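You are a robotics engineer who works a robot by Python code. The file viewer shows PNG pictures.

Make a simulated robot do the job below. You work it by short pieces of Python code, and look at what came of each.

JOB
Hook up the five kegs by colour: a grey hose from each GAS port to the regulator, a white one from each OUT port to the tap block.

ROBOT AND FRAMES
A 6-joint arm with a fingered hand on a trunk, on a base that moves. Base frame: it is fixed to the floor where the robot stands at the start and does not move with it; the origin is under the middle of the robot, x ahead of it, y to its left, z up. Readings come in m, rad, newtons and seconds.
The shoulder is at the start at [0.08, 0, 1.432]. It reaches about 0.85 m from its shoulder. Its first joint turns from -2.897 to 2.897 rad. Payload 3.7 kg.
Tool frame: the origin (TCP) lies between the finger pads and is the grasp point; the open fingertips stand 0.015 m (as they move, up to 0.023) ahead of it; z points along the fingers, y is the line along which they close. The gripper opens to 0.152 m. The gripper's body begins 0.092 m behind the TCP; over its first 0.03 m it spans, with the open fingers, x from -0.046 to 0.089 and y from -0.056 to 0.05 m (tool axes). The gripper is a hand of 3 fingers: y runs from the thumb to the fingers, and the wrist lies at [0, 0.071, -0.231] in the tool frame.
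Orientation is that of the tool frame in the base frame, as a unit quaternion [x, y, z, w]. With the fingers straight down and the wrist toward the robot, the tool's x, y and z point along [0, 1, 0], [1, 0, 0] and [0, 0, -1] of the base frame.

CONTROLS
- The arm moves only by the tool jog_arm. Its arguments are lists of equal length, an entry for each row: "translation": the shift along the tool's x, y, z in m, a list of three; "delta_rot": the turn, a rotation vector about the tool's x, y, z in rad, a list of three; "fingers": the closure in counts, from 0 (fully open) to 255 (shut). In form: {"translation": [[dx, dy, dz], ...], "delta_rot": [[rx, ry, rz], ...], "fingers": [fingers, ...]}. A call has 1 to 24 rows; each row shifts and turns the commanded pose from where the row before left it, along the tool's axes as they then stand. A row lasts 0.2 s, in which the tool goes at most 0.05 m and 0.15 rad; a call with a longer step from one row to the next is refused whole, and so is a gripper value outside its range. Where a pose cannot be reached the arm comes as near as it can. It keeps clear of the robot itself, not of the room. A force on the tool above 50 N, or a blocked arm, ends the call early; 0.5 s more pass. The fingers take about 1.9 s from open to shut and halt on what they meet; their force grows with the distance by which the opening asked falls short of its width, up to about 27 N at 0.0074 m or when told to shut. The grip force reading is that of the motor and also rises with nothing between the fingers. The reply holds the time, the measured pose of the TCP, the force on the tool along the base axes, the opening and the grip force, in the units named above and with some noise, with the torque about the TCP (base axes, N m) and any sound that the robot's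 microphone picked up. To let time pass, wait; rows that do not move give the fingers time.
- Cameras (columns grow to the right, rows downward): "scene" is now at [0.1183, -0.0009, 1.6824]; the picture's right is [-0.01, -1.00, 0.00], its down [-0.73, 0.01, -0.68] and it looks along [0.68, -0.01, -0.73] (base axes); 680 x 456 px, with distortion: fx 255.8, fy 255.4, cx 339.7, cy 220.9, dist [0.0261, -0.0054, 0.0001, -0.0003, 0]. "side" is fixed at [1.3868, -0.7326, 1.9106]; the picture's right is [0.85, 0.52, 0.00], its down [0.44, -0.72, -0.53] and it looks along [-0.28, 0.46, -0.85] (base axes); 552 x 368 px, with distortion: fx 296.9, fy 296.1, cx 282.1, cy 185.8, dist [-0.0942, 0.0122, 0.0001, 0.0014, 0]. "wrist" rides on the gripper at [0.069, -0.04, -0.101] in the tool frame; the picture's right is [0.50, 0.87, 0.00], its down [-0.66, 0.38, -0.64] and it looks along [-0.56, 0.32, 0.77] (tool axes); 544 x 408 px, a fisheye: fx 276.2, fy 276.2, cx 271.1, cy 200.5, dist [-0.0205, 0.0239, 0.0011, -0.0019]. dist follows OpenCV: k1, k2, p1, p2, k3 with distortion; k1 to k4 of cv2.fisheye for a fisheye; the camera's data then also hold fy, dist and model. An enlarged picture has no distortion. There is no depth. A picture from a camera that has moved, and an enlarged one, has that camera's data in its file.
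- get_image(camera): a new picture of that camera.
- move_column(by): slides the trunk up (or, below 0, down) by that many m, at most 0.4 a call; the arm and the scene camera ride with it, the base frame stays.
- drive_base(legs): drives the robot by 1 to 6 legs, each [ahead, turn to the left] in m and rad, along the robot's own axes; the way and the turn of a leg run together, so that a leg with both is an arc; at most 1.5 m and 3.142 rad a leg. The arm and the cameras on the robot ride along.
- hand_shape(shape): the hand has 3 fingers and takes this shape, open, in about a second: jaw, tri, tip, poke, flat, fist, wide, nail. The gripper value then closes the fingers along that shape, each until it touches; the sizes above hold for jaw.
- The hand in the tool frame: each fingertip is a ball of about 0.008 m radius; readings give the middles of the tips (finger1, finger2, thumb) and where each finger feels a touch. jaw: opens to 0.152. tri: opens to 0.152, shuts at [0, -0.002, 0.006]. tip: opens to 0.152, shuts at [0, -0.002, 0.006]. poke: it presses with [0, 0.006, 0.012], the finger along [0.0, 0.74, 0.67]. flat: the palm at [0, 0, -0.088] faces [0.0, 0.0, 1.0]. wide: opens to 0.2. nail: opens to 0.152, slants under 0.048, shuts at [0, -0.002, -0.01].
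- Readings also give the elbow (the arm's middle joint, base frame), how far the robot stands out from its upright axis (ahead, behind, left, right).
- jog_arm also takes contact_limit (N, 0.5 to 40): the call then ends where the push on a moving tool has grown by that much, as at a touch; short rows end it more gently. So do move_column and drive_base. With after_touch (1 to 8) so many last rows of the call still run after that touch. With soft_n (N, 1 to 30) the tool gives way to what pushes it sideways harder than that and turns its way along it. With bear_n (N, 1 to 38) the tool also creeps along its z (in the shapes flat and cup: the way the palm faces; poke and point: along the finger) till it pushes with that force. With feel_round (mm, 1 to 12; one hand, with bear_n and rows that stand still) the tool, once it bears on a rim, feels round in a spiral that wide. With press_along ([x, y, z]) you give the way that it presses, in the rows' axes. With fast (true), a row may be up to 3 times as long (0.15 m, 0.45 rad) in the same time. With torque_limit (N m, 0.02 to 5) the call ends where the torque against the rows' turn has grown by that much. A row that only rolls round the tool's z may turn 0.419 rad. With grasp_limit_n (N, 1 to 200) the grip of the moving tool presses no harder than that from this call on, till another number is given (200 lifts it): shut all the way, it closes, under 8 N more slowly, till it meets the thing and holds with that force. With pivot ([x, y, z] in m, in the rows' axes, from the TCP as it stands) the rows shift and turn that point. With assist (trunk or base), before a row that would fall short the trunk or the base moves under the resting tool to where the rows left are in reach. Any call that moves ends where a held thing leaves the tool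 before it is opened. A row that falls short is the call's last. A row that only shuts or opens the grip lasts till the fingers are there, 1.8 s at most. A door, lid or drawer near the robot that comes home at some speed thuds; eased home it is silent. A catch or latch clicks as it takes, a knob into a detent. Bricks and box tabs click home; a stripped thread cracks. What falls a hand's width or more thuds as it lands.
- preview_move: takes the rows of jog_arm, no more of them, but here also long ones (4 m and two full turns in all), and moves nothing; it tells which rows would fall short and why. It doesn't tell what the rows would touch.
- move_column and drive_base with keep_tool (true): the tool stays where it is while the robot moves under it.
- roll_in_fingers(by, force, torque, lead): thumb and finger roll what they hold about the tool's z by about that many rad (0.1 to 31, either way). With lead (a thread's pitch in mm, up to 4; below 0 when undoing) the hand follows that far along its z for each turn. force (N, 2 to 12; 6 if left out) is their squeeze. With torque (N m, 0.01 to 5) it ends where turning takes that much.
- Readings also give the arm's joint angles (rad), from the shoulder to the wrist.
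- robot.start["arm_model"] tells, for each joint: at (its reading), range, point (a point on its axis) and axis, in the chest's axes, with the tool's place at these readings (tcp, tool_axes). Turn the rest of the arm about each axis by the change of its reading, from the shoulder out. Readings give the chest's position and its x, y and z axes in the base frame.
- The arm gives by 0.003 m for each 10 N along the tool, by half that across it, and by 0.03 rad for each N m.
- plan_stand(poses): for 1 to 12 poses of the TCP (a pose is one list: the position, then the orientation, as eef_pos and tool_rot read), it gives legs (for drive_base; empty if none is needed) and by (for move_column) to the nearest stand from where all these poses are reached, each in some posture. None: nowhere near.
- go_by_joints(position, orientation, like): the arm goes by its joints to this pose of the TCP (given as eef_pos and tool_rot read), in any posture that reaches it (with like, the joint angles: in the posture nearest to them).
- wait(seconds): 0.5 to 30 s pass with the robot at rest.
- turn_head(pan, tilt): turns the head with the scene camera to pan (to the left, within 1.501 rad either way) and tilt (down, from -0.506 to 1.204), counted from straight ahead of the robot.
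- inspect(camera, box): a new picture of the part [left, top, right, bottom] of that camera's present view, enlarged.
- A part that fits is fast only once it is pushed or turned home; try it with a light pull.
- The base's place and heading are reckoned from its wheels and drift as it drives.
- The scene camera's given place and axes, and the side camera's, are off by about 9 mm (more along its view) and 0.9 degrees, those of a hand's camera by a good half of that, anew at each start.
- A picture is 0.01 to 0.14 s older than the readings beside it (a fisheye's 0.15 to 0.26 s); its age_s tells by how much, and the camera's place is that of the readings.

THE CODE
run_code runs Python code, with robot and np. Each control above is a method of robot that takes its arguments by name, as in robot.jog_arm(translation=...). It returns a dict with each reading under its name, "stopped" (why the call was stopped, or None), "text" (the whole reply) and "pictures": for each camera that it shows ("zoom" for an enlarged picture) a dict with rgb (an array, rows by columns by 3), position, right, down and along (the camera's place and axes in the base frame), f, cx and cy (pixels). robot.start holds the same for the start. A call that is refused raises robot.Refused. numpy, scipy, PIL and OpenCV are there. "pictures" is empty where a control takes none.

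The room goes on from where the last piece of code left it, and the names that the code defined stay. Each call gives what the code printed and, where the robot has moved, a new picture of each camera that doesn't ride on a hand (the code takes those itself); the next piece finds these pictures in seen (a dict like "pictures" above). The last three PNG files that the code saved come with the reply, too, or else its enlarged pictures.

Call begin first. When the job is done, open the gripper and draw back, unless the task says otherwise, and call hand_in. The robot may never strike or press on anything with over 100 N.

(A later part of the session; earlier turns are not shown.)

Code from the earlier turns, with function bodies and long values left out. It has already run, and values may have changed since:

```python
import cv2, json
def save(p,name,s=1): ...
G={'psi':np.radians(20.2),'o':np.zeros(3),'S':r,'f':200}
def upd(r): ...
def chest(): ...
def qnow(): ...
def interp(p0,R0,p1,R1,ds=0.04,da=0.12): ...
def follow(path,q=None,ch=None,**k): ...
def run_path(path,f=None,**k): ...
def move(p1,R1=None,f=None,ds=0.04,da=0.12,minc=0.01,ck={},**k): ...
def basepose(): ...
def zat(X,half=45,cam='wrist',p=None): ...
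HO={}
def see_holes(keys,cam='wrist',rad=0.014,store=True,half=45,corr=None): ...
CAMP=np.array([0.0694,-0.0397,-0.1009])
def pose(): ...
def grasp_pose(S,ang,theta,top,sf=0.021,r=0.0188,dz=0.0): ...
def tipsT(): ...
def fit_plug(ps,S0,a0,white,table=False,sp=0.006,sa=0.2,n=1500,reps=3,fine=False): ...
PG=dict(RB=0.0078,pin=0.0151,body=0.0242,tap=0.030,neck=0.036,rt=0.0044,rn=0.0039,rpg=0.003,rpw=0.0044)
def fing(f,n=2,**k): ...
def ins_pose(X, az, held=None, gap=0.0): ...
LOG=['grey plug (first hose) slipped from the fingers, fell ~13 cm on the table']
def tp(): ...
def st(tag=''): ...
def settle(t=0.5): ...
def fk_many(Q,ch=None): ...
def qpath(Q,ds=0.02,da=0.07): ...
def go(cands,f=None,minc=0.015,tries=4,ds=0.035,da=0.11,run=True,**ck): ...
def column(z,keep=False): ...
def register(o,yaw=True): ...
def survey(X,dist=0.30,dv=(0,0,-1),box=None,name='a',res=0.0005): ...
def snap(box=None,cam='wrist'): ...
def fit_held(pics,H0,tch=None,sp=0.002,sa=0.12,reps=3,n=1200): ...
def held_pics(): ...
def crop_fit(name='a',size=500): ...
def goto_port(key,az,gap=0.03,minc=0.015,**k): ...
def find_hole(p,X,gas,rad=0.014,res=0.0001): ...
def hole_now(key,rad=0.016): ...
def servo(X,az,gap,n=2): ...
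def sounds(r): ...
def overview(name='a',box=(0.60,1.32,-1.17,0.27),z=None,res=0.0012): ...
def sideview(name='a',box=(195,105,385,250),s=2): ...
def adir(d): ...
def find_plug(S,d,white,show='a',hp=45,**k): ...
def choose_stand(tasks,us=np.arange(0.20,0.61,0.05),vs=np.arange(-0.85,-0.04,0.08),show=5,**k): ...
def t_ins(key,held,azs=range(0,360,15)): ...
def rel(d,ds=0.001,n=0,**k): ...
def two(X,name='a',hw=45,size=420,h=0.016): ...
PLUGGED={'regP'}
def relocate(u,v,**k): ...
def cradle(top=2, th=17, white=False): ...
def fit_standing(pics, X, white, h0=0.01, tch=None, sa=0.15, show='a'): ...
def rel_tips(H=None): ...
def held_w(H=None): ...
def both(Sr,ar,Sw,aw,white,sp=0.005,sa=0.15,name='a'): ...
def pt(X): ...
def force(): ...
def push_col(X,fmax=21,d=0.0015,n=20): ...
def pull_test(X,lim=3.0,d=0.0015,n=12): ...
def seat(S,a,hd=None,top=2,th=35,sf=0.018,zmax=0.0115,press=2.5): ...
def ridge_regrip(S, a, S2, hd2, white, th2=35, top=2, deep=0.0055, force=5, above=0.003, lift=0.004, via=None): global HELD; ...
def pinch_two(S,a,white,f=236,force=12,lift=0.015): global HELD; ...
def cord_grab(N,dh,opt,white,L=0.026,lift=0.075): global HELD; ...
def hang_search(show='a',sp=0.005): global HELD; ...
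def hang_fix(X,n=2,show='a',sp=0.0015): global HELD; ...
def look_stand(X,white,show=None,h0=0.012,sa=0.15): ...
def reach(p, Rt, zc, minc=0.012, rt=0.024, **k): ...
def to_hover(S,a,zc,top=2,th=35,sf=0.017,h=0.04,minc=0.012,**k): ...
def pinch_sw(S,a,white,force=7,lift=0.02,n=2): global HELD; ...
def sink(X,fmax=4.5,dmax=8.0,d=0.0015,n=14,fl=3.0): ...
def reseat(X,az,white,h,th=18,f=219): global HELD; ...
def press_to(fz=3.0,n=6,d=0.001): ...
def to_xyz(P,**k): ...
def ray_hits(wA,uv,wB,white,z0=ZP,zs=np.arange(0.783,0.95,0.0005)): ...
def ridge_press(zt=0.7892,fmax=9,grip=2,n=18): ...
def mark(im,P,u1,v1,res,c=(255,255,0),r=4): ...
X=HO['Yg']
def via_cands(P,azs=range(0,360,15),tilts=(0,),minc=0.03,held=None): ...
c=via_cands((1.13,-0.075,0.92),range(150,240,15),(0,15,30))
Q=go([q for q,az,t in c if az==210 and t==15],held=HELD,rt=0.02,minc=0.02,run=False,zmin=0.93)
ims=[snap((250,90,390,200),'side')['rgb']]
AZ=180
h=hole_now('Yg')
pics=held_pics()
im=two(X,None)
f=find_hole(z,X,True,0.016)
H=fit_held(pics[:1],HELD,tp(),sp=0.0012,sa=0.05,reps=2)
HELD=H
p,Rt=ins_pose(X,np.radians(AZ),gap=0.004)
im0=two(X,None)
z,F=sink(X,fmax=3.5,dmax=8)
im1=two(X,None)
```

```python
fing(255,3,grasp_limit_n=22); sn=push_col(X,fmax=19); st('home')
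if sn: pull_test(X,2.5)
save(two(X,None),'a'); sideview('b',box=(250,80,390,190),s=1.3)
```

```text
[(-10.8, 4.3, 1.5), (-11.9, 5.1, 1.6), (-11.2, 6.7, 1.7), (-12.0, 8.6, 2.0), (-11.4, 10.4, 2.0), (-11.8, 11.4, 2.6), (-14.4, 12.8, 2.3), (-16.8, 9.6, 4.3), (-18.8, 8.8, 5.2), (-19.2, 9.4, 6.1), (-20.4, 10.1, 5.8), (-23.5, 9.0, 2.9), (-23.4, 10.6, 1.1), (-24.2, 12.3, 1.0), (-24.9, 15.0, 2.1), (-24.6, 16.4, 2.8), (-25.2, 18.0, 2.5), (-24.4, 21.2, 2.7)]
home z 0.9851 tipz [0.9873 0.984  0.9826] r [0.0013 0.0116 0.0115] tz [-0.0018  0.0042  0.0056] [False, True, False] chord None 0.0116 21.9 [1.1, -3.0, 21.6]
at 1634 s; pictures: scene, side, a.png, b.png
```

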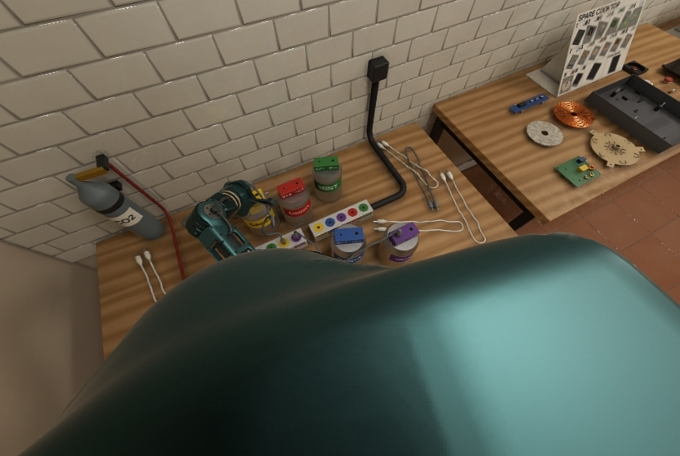

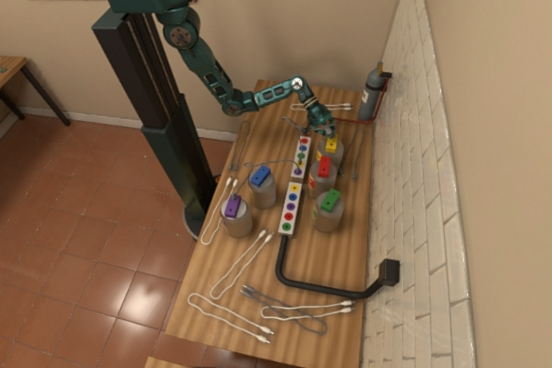

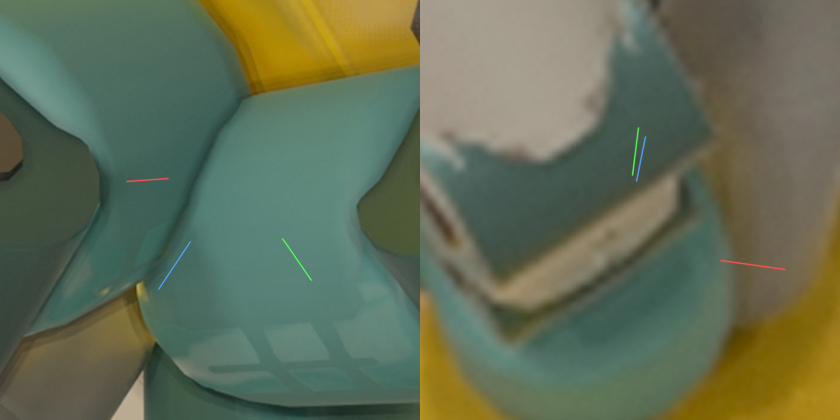

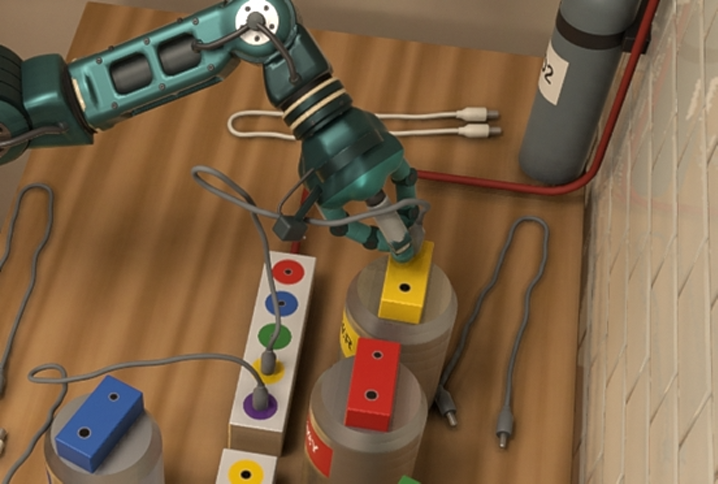

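```python
LOG.append('fingers slipped along a plug and pressed the yellow keg head with ~21 N')
for i in range(8):
    upd(robot.move_column(by=0.002)); F,_=force(); print(np.round(F,1),end=' ')
    if F[2]<1.0: break
st('eased'); upd(robot.move_column(by=0.004)); fing(222,3); st('222')
pics=[snap([185,105,365,285]),zat(X+[0,0,0.02],23,'side')]; Ss,as_=fit_standing(pics,X,False,h0=0.004,sa=0.2)
h=hole_now('Yo'); save(snap(),'b',1.2)
```

```text
[ 1.1 -3.  18.1] [ 1.6 -2.4 14.8] [-1.6 -2.8 15.6] [-2.  -2.9 15.1] [-1.8 -3.5 12.3] [-1.8 -3.2  9.1] [-1.9 -3.   7.8] [-1.5 -2.7  4.6] eased z 0.9905 tipz [0.9839 0.9854 0.984 ] r [0.0019 0.0091 0.0089] tz [0.0065 0.008  0.0102] [False, False, False] chord None 0.0 21.9 [-1.0, -2.0, 4.1]
222 z 0.9929 tipz [0.9789 0.9917 0.9922] r [0.0187 0.0179 0.0191] tz [0.006  0.0057 0.0061] [False, False, False] chord None 0.0212 0.0 [-0.9, 0.3, -0.5]
standing: lean [ -8.4 -30.4] shoulder height mm 16.0 score 0.404
hole Yo [ 4.5 -2.5] r 5.09
at 1646 s; pictures: scene, side, a.png, b.png
```

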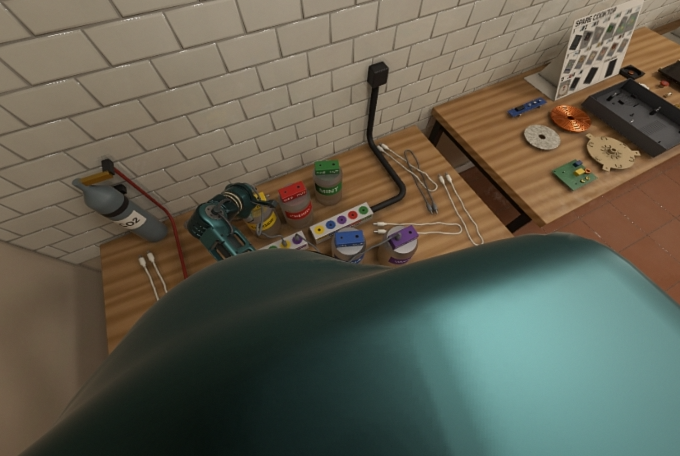

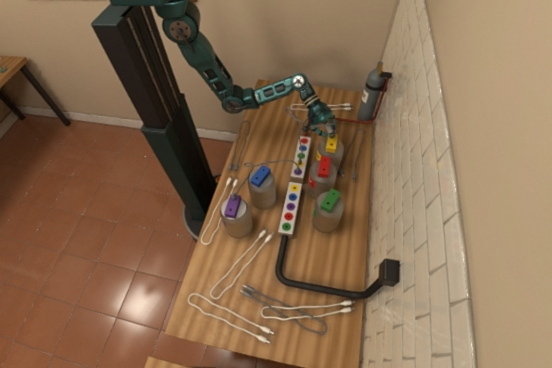

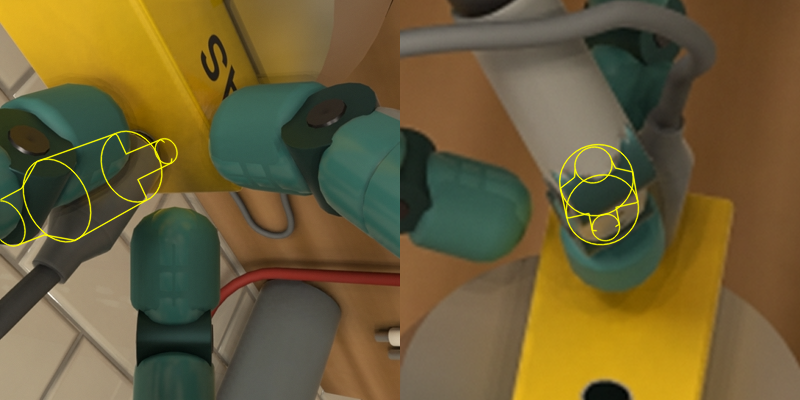

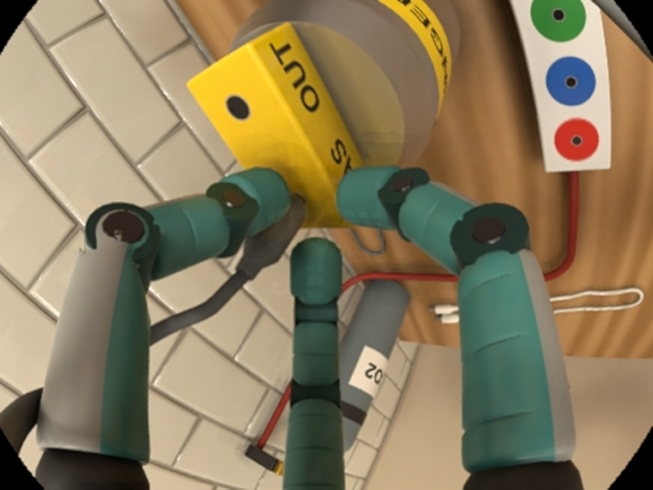

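```python
LOG.append('yellow keg shifted ~5-8 mm')
G['buried']=True
S_,a_,s_=fit_plug(pics,[1.101,-0.320,0.978],[0,0,-1.],False,sp=0.003,sa=0.05); G['buried']=False; print(S_.round(4),a_.round(3),s_)
G['hfit']=(pics,[(S_,a_)]*2,False); crop_fit('a',450); print(tipsT().round(4), HO['Yg'],HO['Yo'],h)
```

```text
[ 1.0994 -0.321   0.9791] [-0.01  -0.001 -1.   ] 0.552
[[ 1.0669 -0.3191  0.9789]
 [ 1.0906 -0.3025  0.9917]
 [ 1.0924 -0.3346  0.9922]] [ 1.09264066 -0.3178842   0.97480565] [ 1.09246605 -0.36367345  0.97481209] [ 1.09692882 -0.36618933  0.97481209]
at 1646 s; pictures: a.png
```

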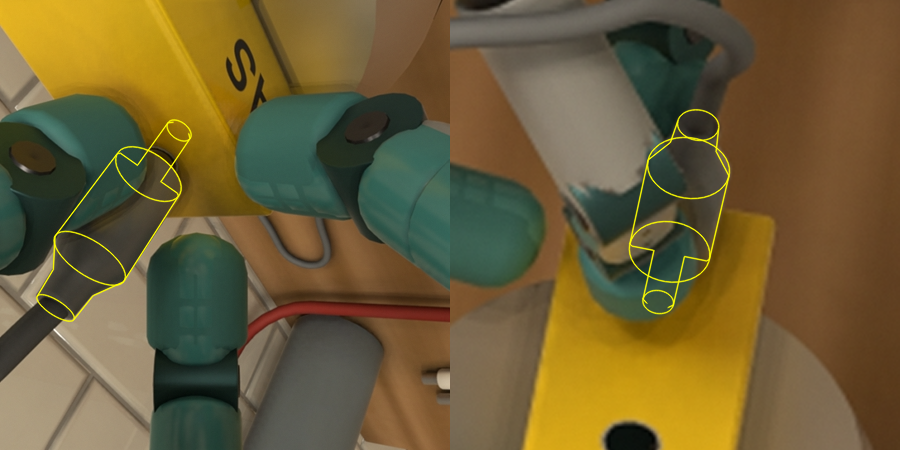

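```python
HO['Yg'][:2]=S_[:2]; HO['Yo'][:2]=h[:2]; X=HO['Yg']
def regrip_standing(X,az,white,h,top,th=15,f=210,pre=0.008):
    global HELD
    Hc=cradle(top,th,white); Hc['S']=Hc['S']+Hc['a']*0.001; p1,R1=ins_pose(X,np.radians(az),Hc,gap=h-PG['pin'])
    if pre: rel([0,0,pre],0.002,contact_limit=3)
    fing(f,2); p0,R0=pose(); path=interp(p0,R0,p1,R1,0.002,0.04); qs,wv=follow(path,tips=False,rt=0.02); print('regrip',len(path),wv,qs[-1].round(2) if qs is not None else None)
    if qs is None or wv[0]<0.001: raise Exception('regrip path')
    run_path(path+[(p1,R1)]*2,contact_limit=3); st('moved')
    pics=[snap([185,105,345,265]),zat(X+[0,0,0.02],23,'side')]; Ss,as_=fit_standing(pics,X,white,h0=h,sa=0.05,show='b')
    e=(Ss-0.0155*as_)-(pose()[0]+pose()[1]@(Hc['S']-0.0155*Hc['a'])); print('off',(e*1000).round(1))
    if np.abs(e).max()>0.006 or np.degrees(np.arccos(-as_[2]))>12: print('ODD'); return False
    if np.abs(e).max()>0.0008: rel(e,n=2)
    fing(255,4,grasp_limit_n=7); st('7N'); fing(255,3,grasp_limit_n=200); st('shut')
    pp,RR=pose(); HELD={'S':RR.T@(Ss-pp),'a':RR.T@as_,'white':white}; rel_tips(); return True
def push_col(X,fmax=19,d=0.0015,n=16,fl=5.0):
    snapd=False; log=[]
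    for i in range(n):
        r=upd(robot.move_column(by=-d)); s=sounds(r); F,r2=force(); s=s+sounds(r2); z=float(pt(X)[2])
        log.append((z,round(float(F[2]),1),round(float(np.hypot(F[0],F[1])),1))+(('SNAP',) if s else ()))
        if s: snapd=True; print(s)
        if r['stopped']: print(r['stopped']); break
        if F[2]>fmax or np.hypot(F[0],F[1])>fl or (snapd and F[2]>11) or z<-18.5: break
    print(log); return snapd
if regrip_standing(X,AZ,False,0.0043,0):
    sn=push_col(X); st('home')
    if sn: pull_test(X,2.5)
```

```text
regrip 8 (0.0496, 'kegY', 'f1m', 7) [-0.21  0.43  1.51 -0.73 -1.47 -1.87]
moved z 0.9995 tipz [0.9884 0.9968 0.9965] r [0.0212 0.0216 0.0217] tz [0.0058 0.0057 0.0063] [False, False, False] chord None 0.025 0.1 [0.3, 0.5, -0.5]
standing: lean [-0.6 -2.7] shoulder height mm 5.6 score 0.547
off [ 0.6 -0.4  0.5]
7N z 0.9993 tipz [0.9912 0.9966 0.9949] r [0.009  0.017  0.0149] tz [0.0059 0.0053 0.0066] [True, True, True] chord 14.4 0.0127 4.7 [-2.2, 0.1, -0.4]
shut z 0.9978 tipz [0.9918 0.9952 0.9949] r [0.0074 0.0157 0.0129] tz [0.0043 0.0047 0.0049] [True, True, True] chord 15.0 0.0132 26.7 [-2.7, 0.3, -0.6]
tips (behind shoulder, left, up) mm [[11.4, -1.4, 10.9], [14.2, -13.5, -3.7], [15.0, 11.1, -2.8]]
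[(-9.8, -0.1, 3.2), (-10.0, 0.8, 3.1), (-10.0, 4.3, 3.6), (-10.3, 6.1, 5.4)]
home z 0.997 tipz [0.9914 0.9944 0.9941] r [0.0064 0.0157 0.0129] tz [0.004  0.0047 0.0049] [True, True, True] chord 15.2 0.0134 27.7 [-4.4, -1.5, 6.8]
at 1657 s; pictures: scene, side, b.png
```

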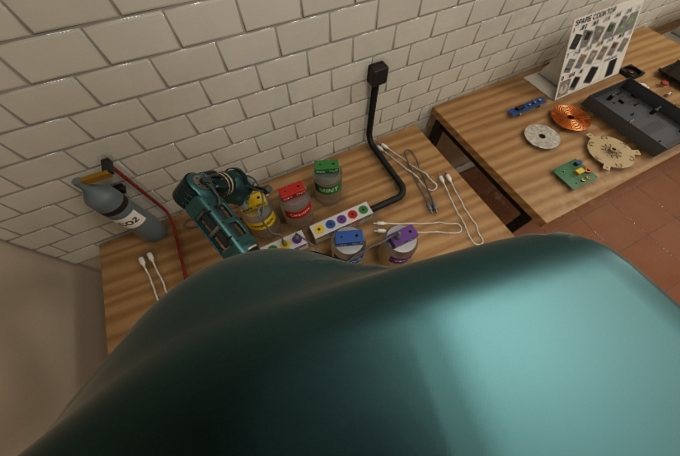

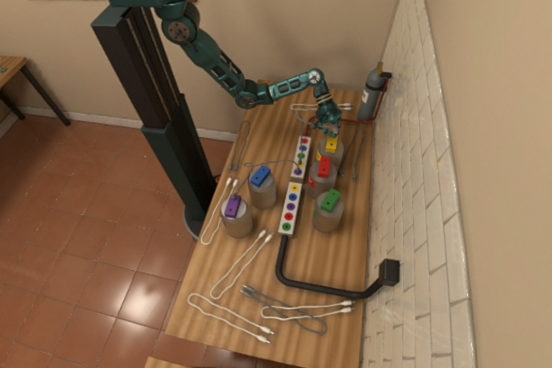

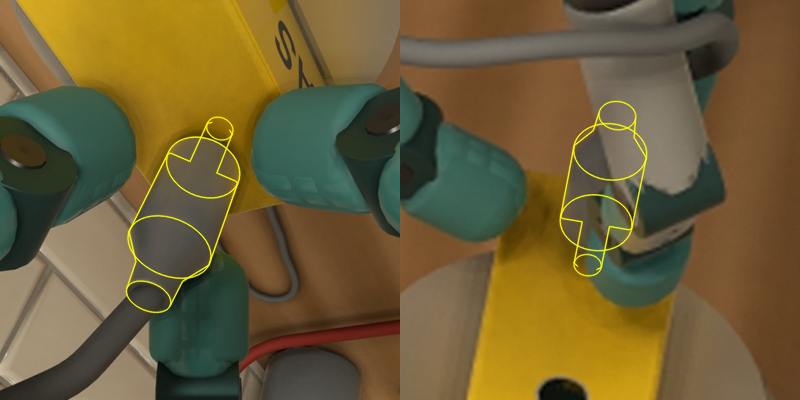

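```python
def null_side(tol=1.2,n=4,k=0.00045):
    F,r=force(); s=sounds(r)
    for i in range(n):
        if np.hypot(F[0],F[1])<tol: break
        d=np.array([F[0],F[1],0])*k; nn=np.linalg.norm(d); d*=np.clip(nn,0.0007,0.002)/nn
        p,Rt=pose(); r=upd(robot.jog_arm(translation=[(Rt.T@d).tolist()],delta_rot=[[0,0,0]],fingers=[G['f']])); s=s+sounds(r); F,r=force(); s=s+sounds(r)
    return F,s
def push_col(X,fmax=19,d=0.0015,n=18,fl=5.0):
    snapd=False; log=[]; F,s0=null_side()
    for i in range(n):
        r=upd(robot.move_column(by=-d)); s=sounds(r); F,s2=null_side(1.8,2); s=s+s2; z=float(pt(X)[2])
        log.append((z,round(float(F[2]),1),round(float(np.hypot(F[0],F[1])),1))+(('SNAP',) if s else ()))
        if s: snapd=True; print(s)
        if r['stopped']: print(r['stopped']); break
        if F[2]>fmax or np.hypot(F[0],F[1])>fl or (snapd and F[2]>11) or z<-18.5: break
    print(log); return snapd
sn=push_col(X); st('home')
if sn: pull_test(X,2.0)
```

```text
['heard: snap']
[(-10.2, 6.7, 0.8), (-10.6, 8.6, 0.8), (-10.1, 10.6, 0.4), (-12.1, 12.9, 1.7), (-14.8, 8.9, 0.7, 'SNAP'), (-15.6, 10.7, 0.6), (-16.2, 12.8, 0.9)]
home z 0.991 tipz [0.9857 0.9885 0.9882] r [0.0067 0.0157 0.0129] tz [0.0036 0.0049 0.0049] [True, True, True] chord 15.2 0.0136 27.1 [-0.3, 0.1, 13.2]
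pull [(-15.9, 10.6), (-15.9, 9.3), (-14.6, 5.7), (-15.4, 3.8), (-15.7, 2.9), (-14.8, 0.5), (-14.6, -0.3), (-15.2, -0.2), (-14.7, -1.2), (-12.6, -4.0)]
at 1680 s; pictures: scene, side
```

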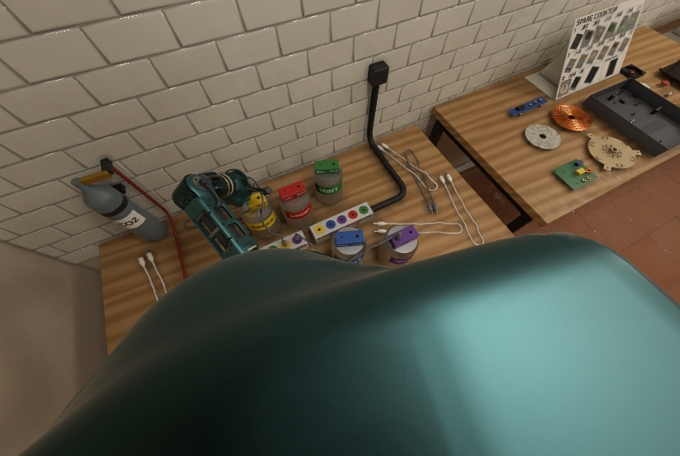

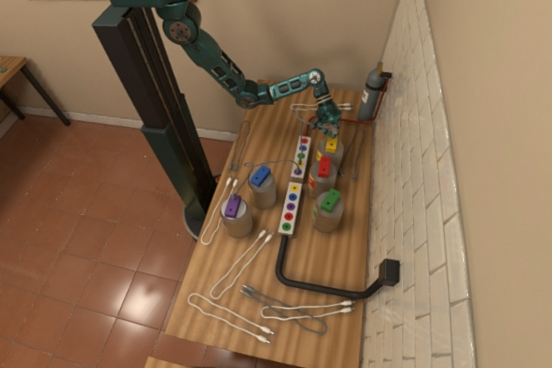

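```python
log=[]
for i in range(10):
    r=upd(robot.move_column(by=-0.0015)); s=sounds(r); F,s2=null_side(1.8,2); log.append((float(pt(X)[2]),round(float(F[2]),1),s+s2))
    if F[2]>8: break
print(log)
for i in range(6):
    upd(robot.move_column(by=0.0015)); F,_=force()
    if F[2]<2.5: break
def let_go(key):
    fing(224); rel([0,0,0.004],0.002); fing(214); st('214')
    rel([0,0,0.012],0.003,contact_limit=3); fing(200)
    r=rel([0,0,0.025],0.005,contact_limit=3); PLUGGED.add(key); G['target']=None; st('off')
let_go('Yg'); save(snap((270,90,360,165),'side'),'a',1.4); save(snap(),'b',1.2); print(pose()[0],pose()[0]+pose()[1]@CAMP,qnow().round(2),chest()[0])
```

```text
[(-13.4, -0.3, []), (-13.5, -0.2, []), (-14.9, 2.5, []), (-15.3, 5.2, []), (-14.6, 7.2, []), (-14.5, 9.0, [])]
214 z 0.9971 tipz [0.9866 0.9939 0.9948] r [0.0191 0.0208 0.0217] tz [0.0058 0.0061 0.0055] [False, False, False] chord None 0.0247 0.1 [-0.6, 0.5, 0.4]
off z 1.0339 tipz [1.0218 1.0315 1.0312] r [0.0239 0.0241 0.025 ] tz [0.0062 0.0057 0.0062] [False, False, False] chord None 0.032 0.0 [-0.7, 0.1, -2.2]
[ 1.09127078 -0.32031023  1.03390652] [ 1.02615104 -0.38873406  1.12137571] [-0.22  0.46  1.63 -0.73 -1.59 -1.96] [ 0.50486256 -0.36585256  1.4411    ]
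at 1698 s; pictures: scene, side, a.png, b.png
```

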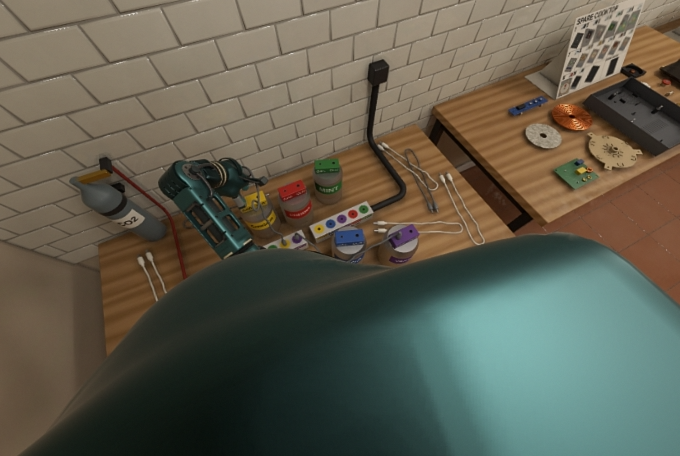

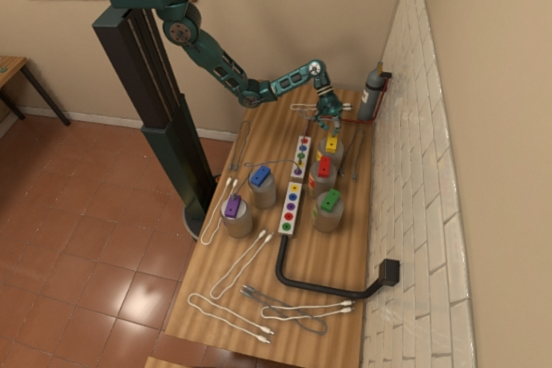

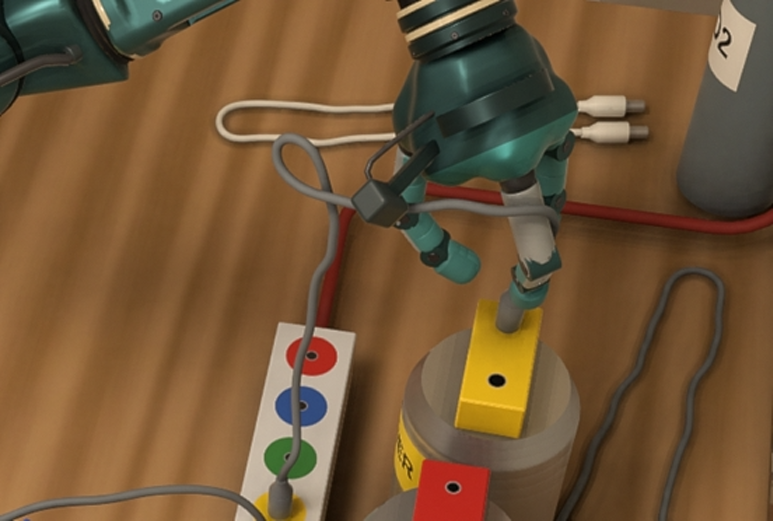

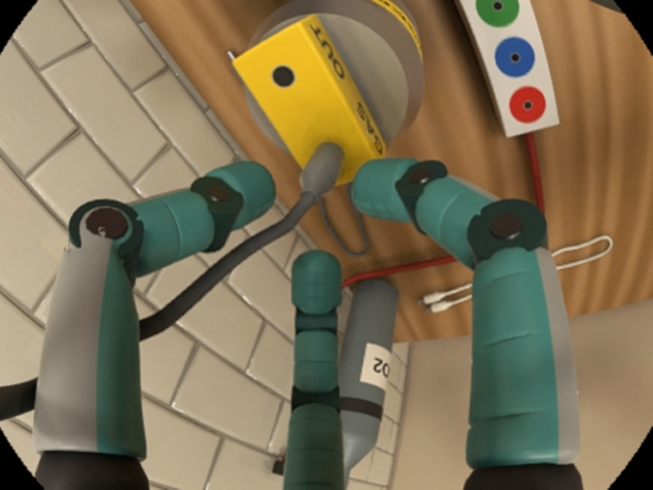

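```python
print(force()[0]); Pc=pose()[0]+pose()[1]@CAMP
a=snap((215,150,295,230),'scene'); b_=zat(Pc,23,'side')
save(np.hstack([cv2.resize(a['rgb'],(560,560)),cv2.resize(b_['rgb'],(840,560))]),'a')
```

```text
[-0.57  0.41 -1.91]
at 1699 s; pictures: scene, side, a.png
```

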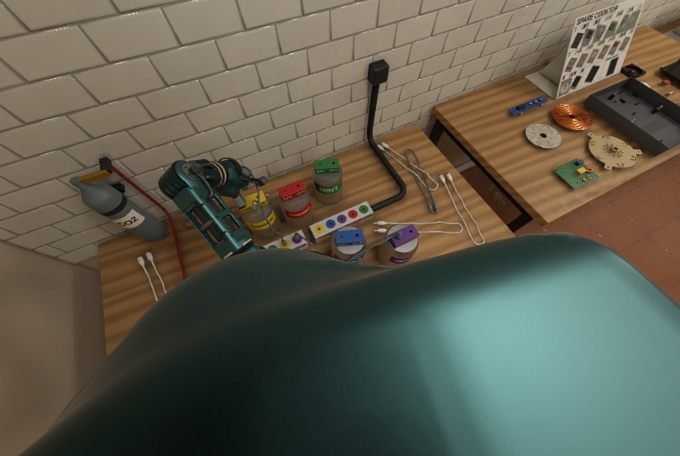

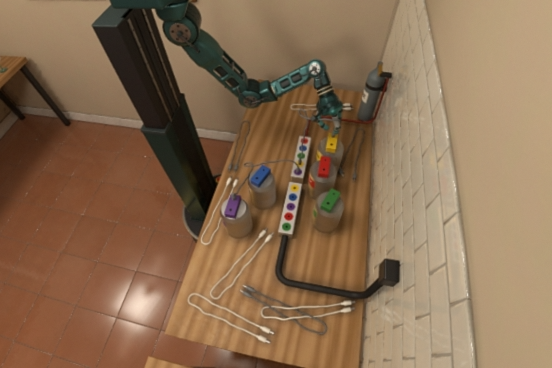

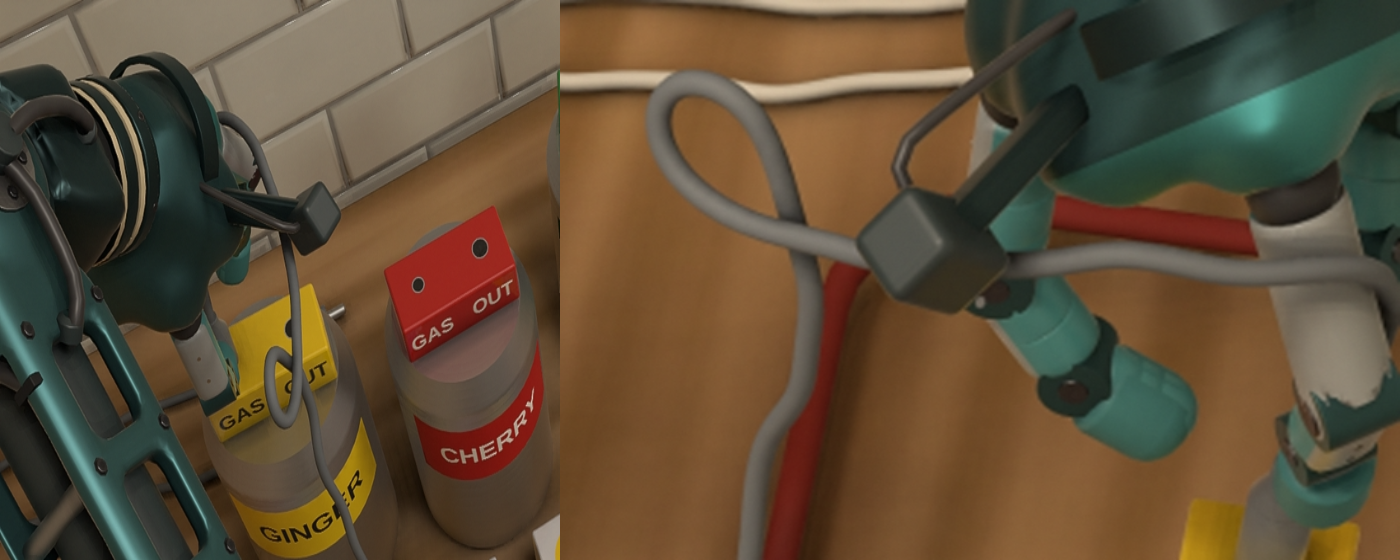

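```python
rel([0,0,-0.005],0.002); print(force()[0]); fing(228)
ims=[]
for i in range(7):
    rel(adir(228)*0.013+[0,0,0.001],0.003,contact_limit=2); F,_=force(); print(i,np.round(F,1),pose()[0].round(3))
    if i in (2,4): ims.append(snap((270,90,360,180),'side')['rgb'])
    if np.linalg.norm(F)>1.5: break
ims.append(snap((270,90,360,180),'side')['rgb']); save(np.hstack(ims),'a')
```

```text
[-0.46  0.05 -0.75]
0 [ 0.1  0.5 -1.2] [ 1.082 -0.33   1.03 ]
1 [-0.3  0.8 -1.2] [ 1.073 -0.34   1.031]
2 [-0.4  1.1 -1.3] [ 1.065 -0.351  1.032]
at 1708 s; pictures: scene, side, a.png
```

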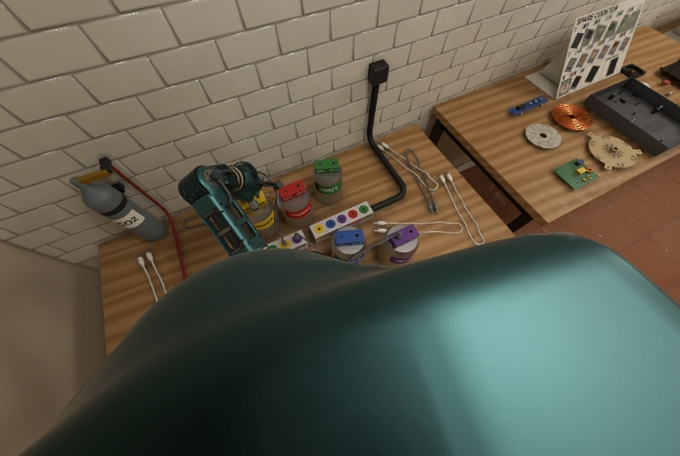

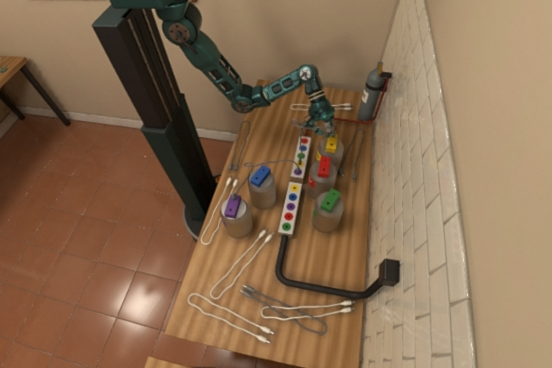

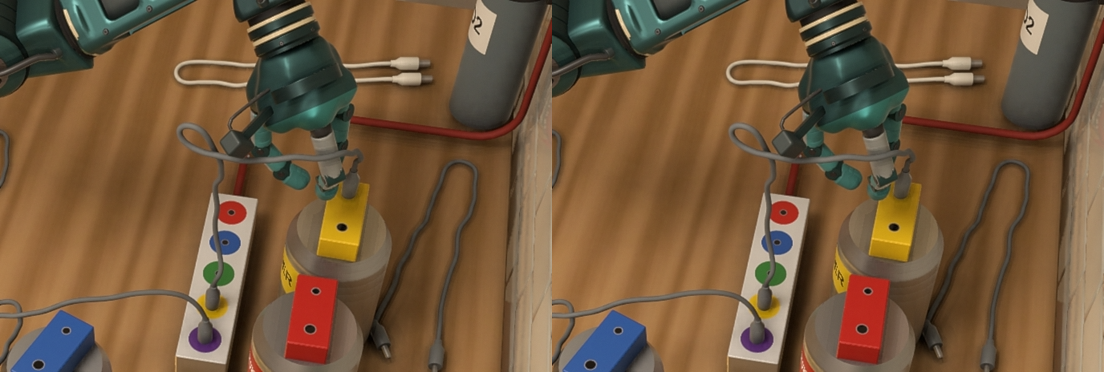

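```python
ims=[]
for i in range(7):
    rel(adir(112 if i<4 else 100)*0.016+[0,0,0.002],0.003,contact_limit=2); F,_=force(); print(i,np.round(F,1),pose()[0].round(3))
    if i in (3,): ims.append(snap((270,90,360,180),'side')['rgb'])
    if np.linalg.norm(F)>2.2: break
ims.append(snap((270,90,360,180),'side')['rgb']); save(np.hstack(ims),'a')
```

```text
0 [-0.   0.3 -0.6] [ 1.058 -0.336  1.034]
1 [-0.2  0.4 -0.4] [ 1.053 -0.32   1.037]
2 [-0.3 -0.5 -0.1] [ 1.047 -0.306  1.039]
3 [-0.1  0.2 -0. ] [ 1.04  -0.29   1.041]
4 [-0.1  0.  -0. ] [ 1.039 -0.275  1.044]
5 [-0.1 -0.1 -0. ] [ 1.035 -0.259  1.045]
6 [ 0.  -0.1 -0.3] [ 1.033 -0.242  1.047]
at 1723 s; pictures: scene, side, a.png
```

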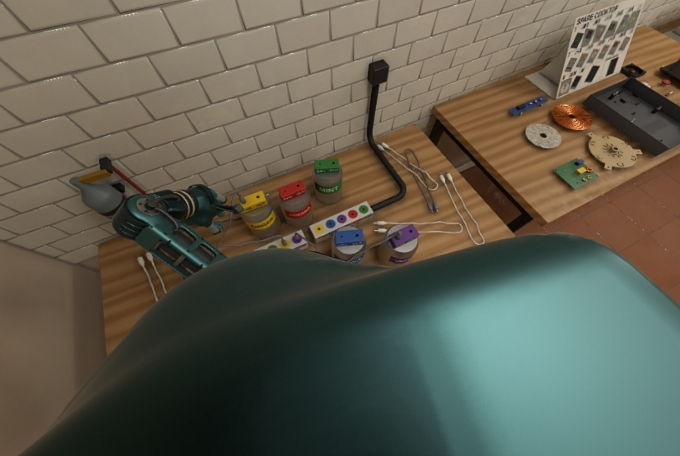

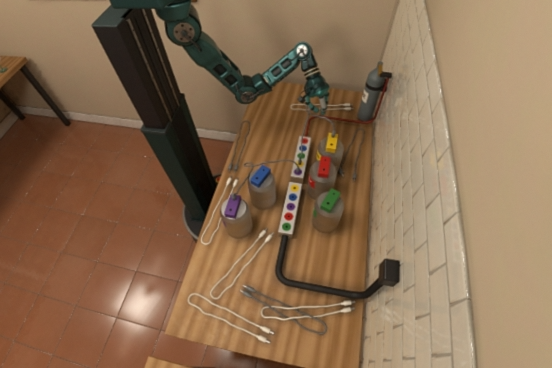

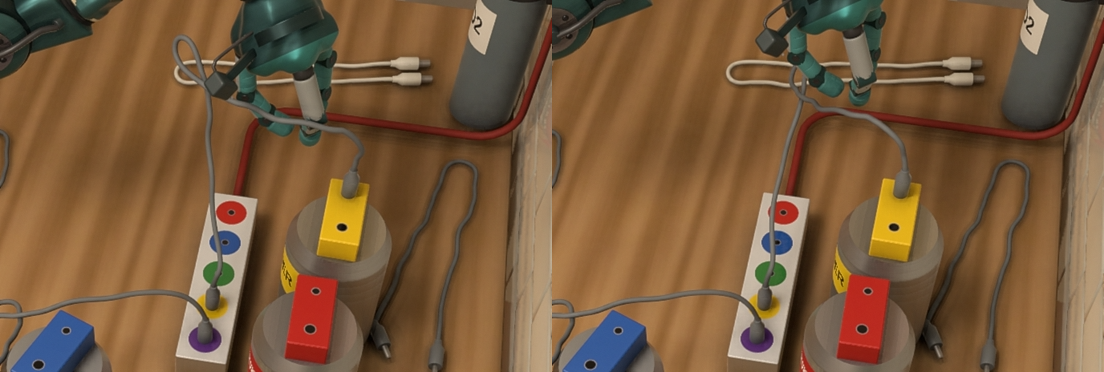

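```python
column(1.48); w=survey((0.96,-0.25),dist=0.42,dv=(0.45,0,-1),box=(0.70,1.30,-0.60,0.10),res=0.0008); save(w,'a',1.4); overview('b')
o=see_holes(['Yo','Rg','Ro','regG','regB','regR','tapY','Bg'],store=False); print({k:((o[k]-HO[k])*1000).round(1)[:2].tolist() for k in o})
```

```text
{'Yo': [0.5, 1.2], 'Rg': [0.3, 1.8], 'regG': [1.2, 1.2], 'regB': [1.2, 1.0], 'regR': [1.0, 1.1]}
at 1729 s; pictures: scene, side, a.png, b.png
```

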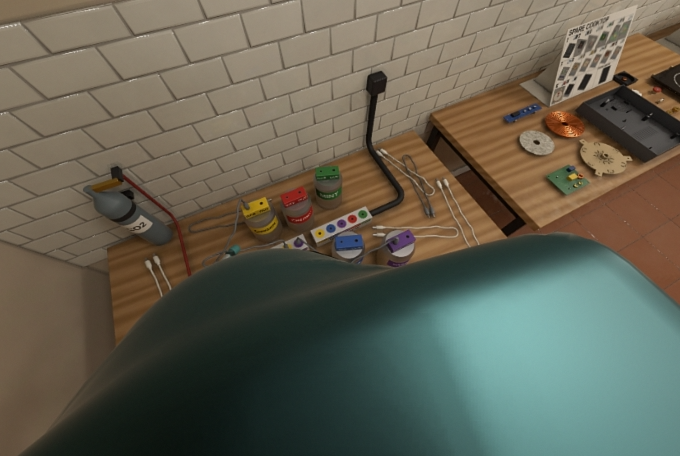

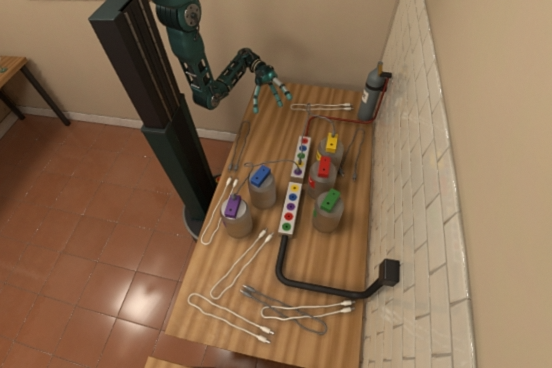

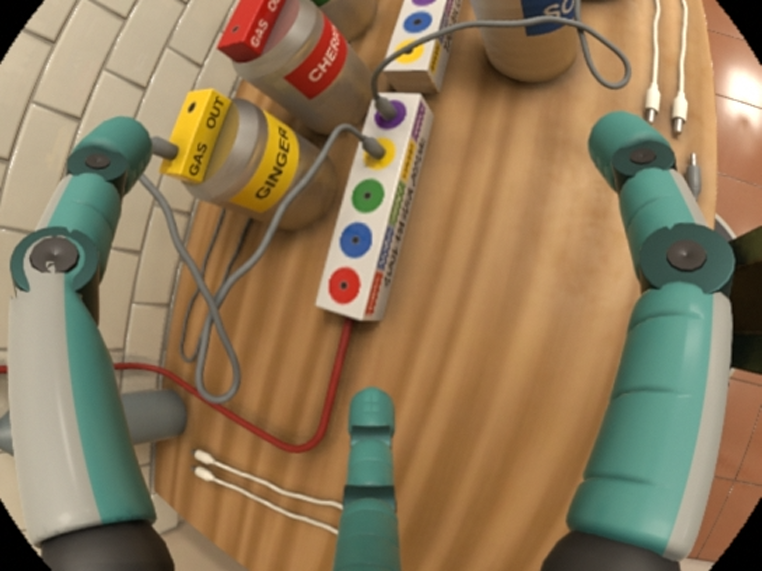

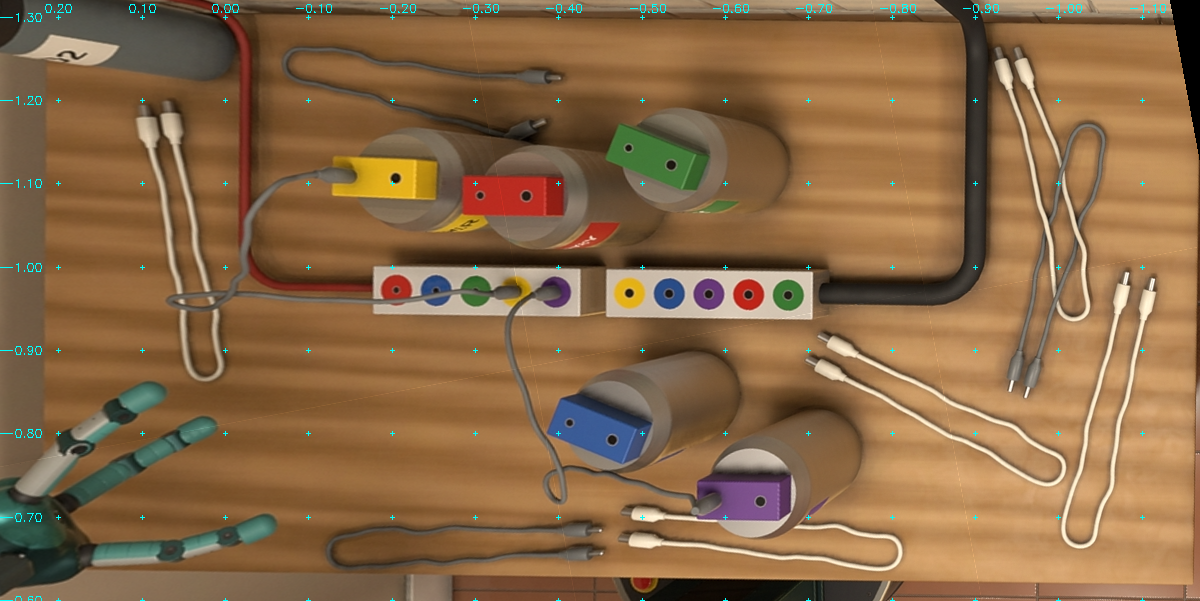

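```python
register({k:o[k] for k in ('regG','regB','regR','Rg')},yaw=False)
def t_grab(S,d,top,ths=(35,55),dz=0.0):
    P=[]
    for th in ths:
        p,Rt=grasp_pose(S,np.radians(d),np.radians(th),top,dz=dz); P+=[(p,Rt)]
    P.append((p+[0,0,0.04],Rt)); return [(top,P)]
for top in (2,0):
    print('top',top)
    out=choose_stand([t_grab((0.66,-0.436),270,top),t_grab((0.74,-0.436),275,top,ths=(35,)),t_ins('regB',cradle(top,16),range(120,260,15))],us=np.arange(0.2,0.56,0.05),vs=np.arange(-0.45,-0.04,0.08),minc=0.006,show=4)
```

```text
registered 4 shift [0.9 1.3] yaw 0.0 res 0.6
top 2
here: -9 (0.51, -0.36) [(-9, None, None, None), (-9, None, None, None), (0.31, 120, 1.48, 0.028)]
0.36 (0.45, -0.05) [(0.38, 2, 1.4, 0.01), (0.38, 2, 1.36, 0.01), (0.36, 255, 1.36, 0.014)]
0.27 (0.4, -0.05) [(0.38, 2, 1.36, 0.01), (0.38, 2, 1.36, 0.01), (0.27, 255, 1.28, 0.014)]
0.27 (0.45, -0.13) [(0.27, 2, 1.44, 0.007), (0.38, 2, 1.4, 0.01), (0.35, 255, 1.4, 0.014)]
0.26 (0.4, -0.13) [(0.38, 2, 1.4, 0.01), (0.38, 2, 1.36, 0.01), (0.26, 255, 1.36, 0.014)]
top 0
here: 0.21 (0.51, -0.36) [(0.38, 0, 1.48, 0.01), (0.21, 0, 1.48, 0.01), (0.38, 165, 1.48, 0.037)]
0.38 (0.3, -0.21) [(0.38, 0, 1.4, 0.01), (0.38, 0, 1.4, 0.01), (0.38, 195, 1.36, 0.035)]
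0.38 (0.3, -0.13) [(0.38, 0, 1.36, 0.01), (0.38, 0, 1.36, 0.01), (0.38, 180, 1.32, 0.038)]
0.38 (0.3, -0.05) [(0.38, 0, 1.36, 0.01), (0.38, 0, 1.36, 0.01), (0.38, 180, 1.28, 0.038)]
0.38 (0.35, -0.13) [(0.38, 0, 1.36, 0.01), (0.38, 0, 1.36, 0.01), (0.38, 180, 1.4, 0.038)]
at 1729 s; pictures: none, as the robot has not moved
```

```python
TOP=0
out=choose_stand([t_grab((0.66,-0.436),270,TOP),t_grab((0.74,-0.436),275,TOP,ths=(35,)),t_grab((0.70,-0.53),270,TOP,ths=(35,),dz=0.01),t_ins('regB',cradle(TOP,16),range(150,230,15)),t_ins('Bg',cradle(TOP,16),range(90,300,15))],us=np.arange(0.25,0.56,0.05),vs=np.array([-0.365,-0.29,-0.21]),minc=0.006,show=12)
```

```text
here: -2.3 (0.51, -0.36) [(0.38, 0, 1.48, 0.01), (0.21, 0, 1.48, 0.01), (-2.3, 0, 1.48, -0.072), (0.38, 165, 1.48, 0.037), (0.34, 240, 1.48, 0.028)]
0.38 (0.3, -0.21) [(0.38, 0, 1.4, 0.01), (0.38, 0, 1.4, 0.01), (0.38, 0, 1.36, 0.02), (0.38, 195, 1.36, 0.035), (0.38, 135, 1.48, 0.042)]
0.37 (0.25, -0.29) [(0.37, 0, 1.28, 0.01), (0.38, 0, 1.32, 0.01), (0.38, 0, 1.4, 0.02), (0.37, 210, 1.28, 0.025), (0.38, 150, 1.48, 0.045)]
0.37 (0.25, -0.21) [(0.38, 0, 1.36, 0.01), (0.38, 0, 1.4, 0.01), (0.38, 0, 1.36, 0.02), (0.37, 195, 1.16, 0.035), (0.38, 150, 1.44, 0.045)]
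0.3 (0.3, -0.29) [(0.3, 0, 1.28, 0.01), (0.38, 0, 1.32, 0.01), (0.38, 0, 1.4, 0.02), (0.38, 195, 1.36, 0.035), (0.38, 135, 1.48, 0.042)]
0.29 (0.25, -0.36) [(0.29, 0, 1.24, 0.01), (0.37, 0, 1.2, 0.01), (0.38, 0, 1.28, 0.02), (0.37, 180, 1.16, 0.038), (0.38, 135, 1.48, 0.042)]
0.29 (0.35, -0.21) [(0.29, 0, 1.44, 0.01), (0.38, 0, 1.4, 0.01), (0.38, 0, 1.36, 0.02), (0.38, 180, 1.4, 0.038), (0.38, 120, 1.48, 0.04)]
0.28 (0.55, -0.36) [(0.37, 0, 1.48, 0.01), (0.37, 0, 1.48, 0.01), (0.38, 0, 1.48, 0.017), (0.38, 165, 1.48, 0.037), (0.28, 225, 1.48, 0.028)]
0.2 (0.3, -0.36) [(0.2, 0, 1.24, 0.01), (0.35, 0, 1.24, 0.01), (0.38, 0, 1.28, 0.02), (0.38, 210, 1.36, 0.025), (0.38, 150, 1.48, 0.045)]
-0.09 (0.35, -0.36) [(-0.09, 0, 1.24, 0.001), (0.32, 0, 1.24, 0.01), (0.38, 0, 1.28, 0.013), (0.38, 195, 1.4, 0.035), (0.38, 150, 1.48, 0.045)]
-0.63 (0.35, -0.29) [(-0.63, 0, 1.24, -0.017)]
-0.7 (0.4, -0.21) [(-0.7, 0, 1.44, -0.024)]
-0.79 (0.55, -0.21) [(0.38, 0, 1.48, 0.01), (-0.79, 0, 1.36, -0.031)]
at 1729 s; pictures: none, as the robot has not moved
```

```python
o=relocate(0.30,-0.21)
print(basepose(), qnow().round(2))
overview('b')
```

```text
base [ 0.296 -0.203  0.02 ]
registered 9 shift [-2.9 -2. ] yaw -0.31 res 0.6
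[ 0.2979395  -0.20512938  0.02529277] [ 0.74  0.14  1.64  1.38 -1.8   0.47]
at 1758 s; pictures: scene, side, b.png
```

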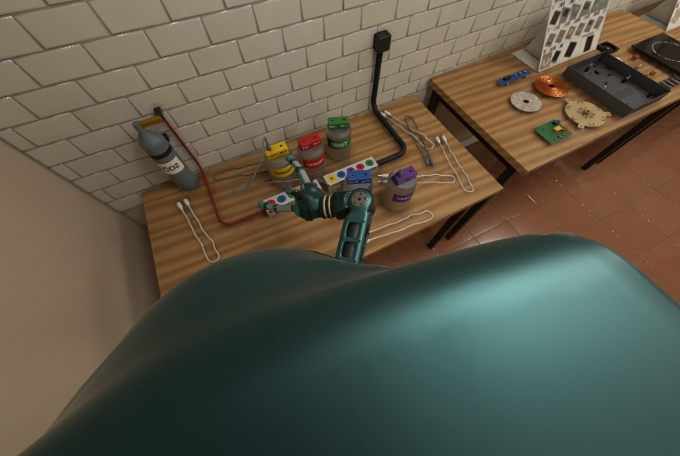

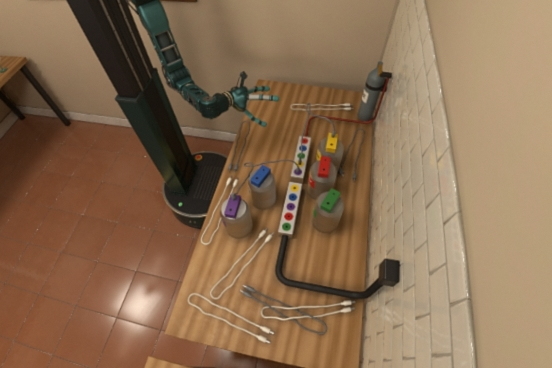

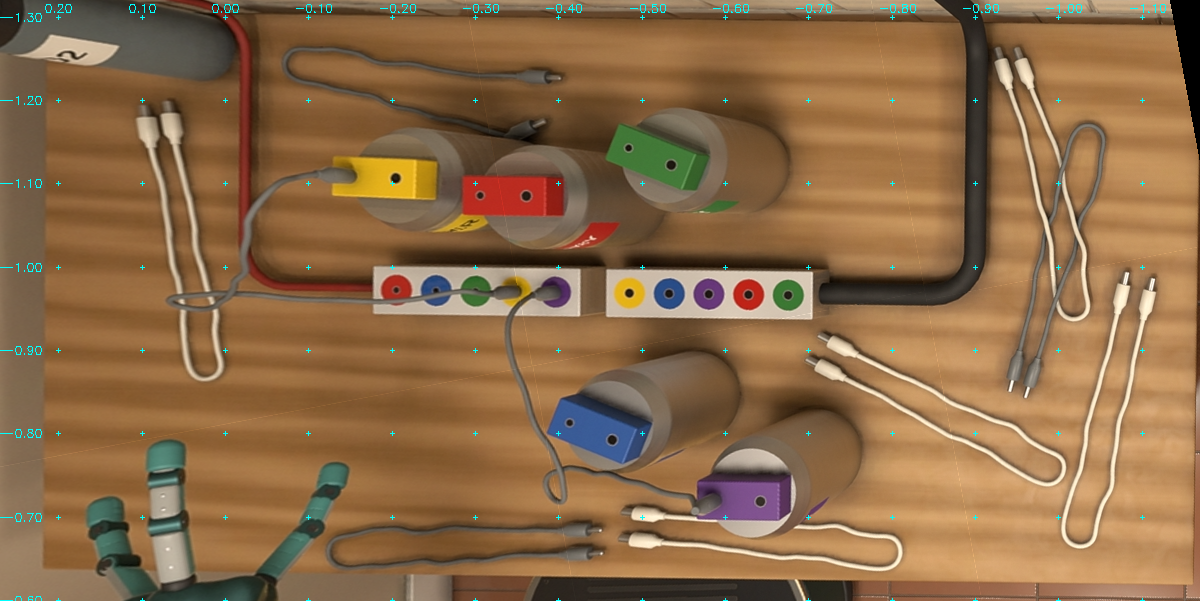

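```python
w=survey([0.70,-0.42],0.27,(0,-0.5,-1),box=(0.60,0.90,-0.62,-0.20),res=0.0004)
Sr,ar=find_plug((0.688,-0.436),270,False,show=None,hp=45)
Sw,aw=find_plug((0.656,-0.437),270,False,show=None,hp=45)
Sr,ar,Sw,aw=both(Sr,ar,Sw,aw,False,name='b')
print(qnow().round(2),pose()[0].round(3))
```

```text
plug [ 0.6826 -0.4344  0.7895] -89.0 0.663
plug [ 0.6547 -0.4357  0.7894] -87.1 0.679
target [ 0.6826 -0.4346  0.7888] -88.9 0.661 twin [ 0.6546 -0.436   0.7886] -86.9 0.691
[ 0.81 -0.03  1.64  0.76 -1.78  0.53] [ 0.702 -0.353  0.914]
at 1761 s; pictures: scene, side, a.png, b.png
```

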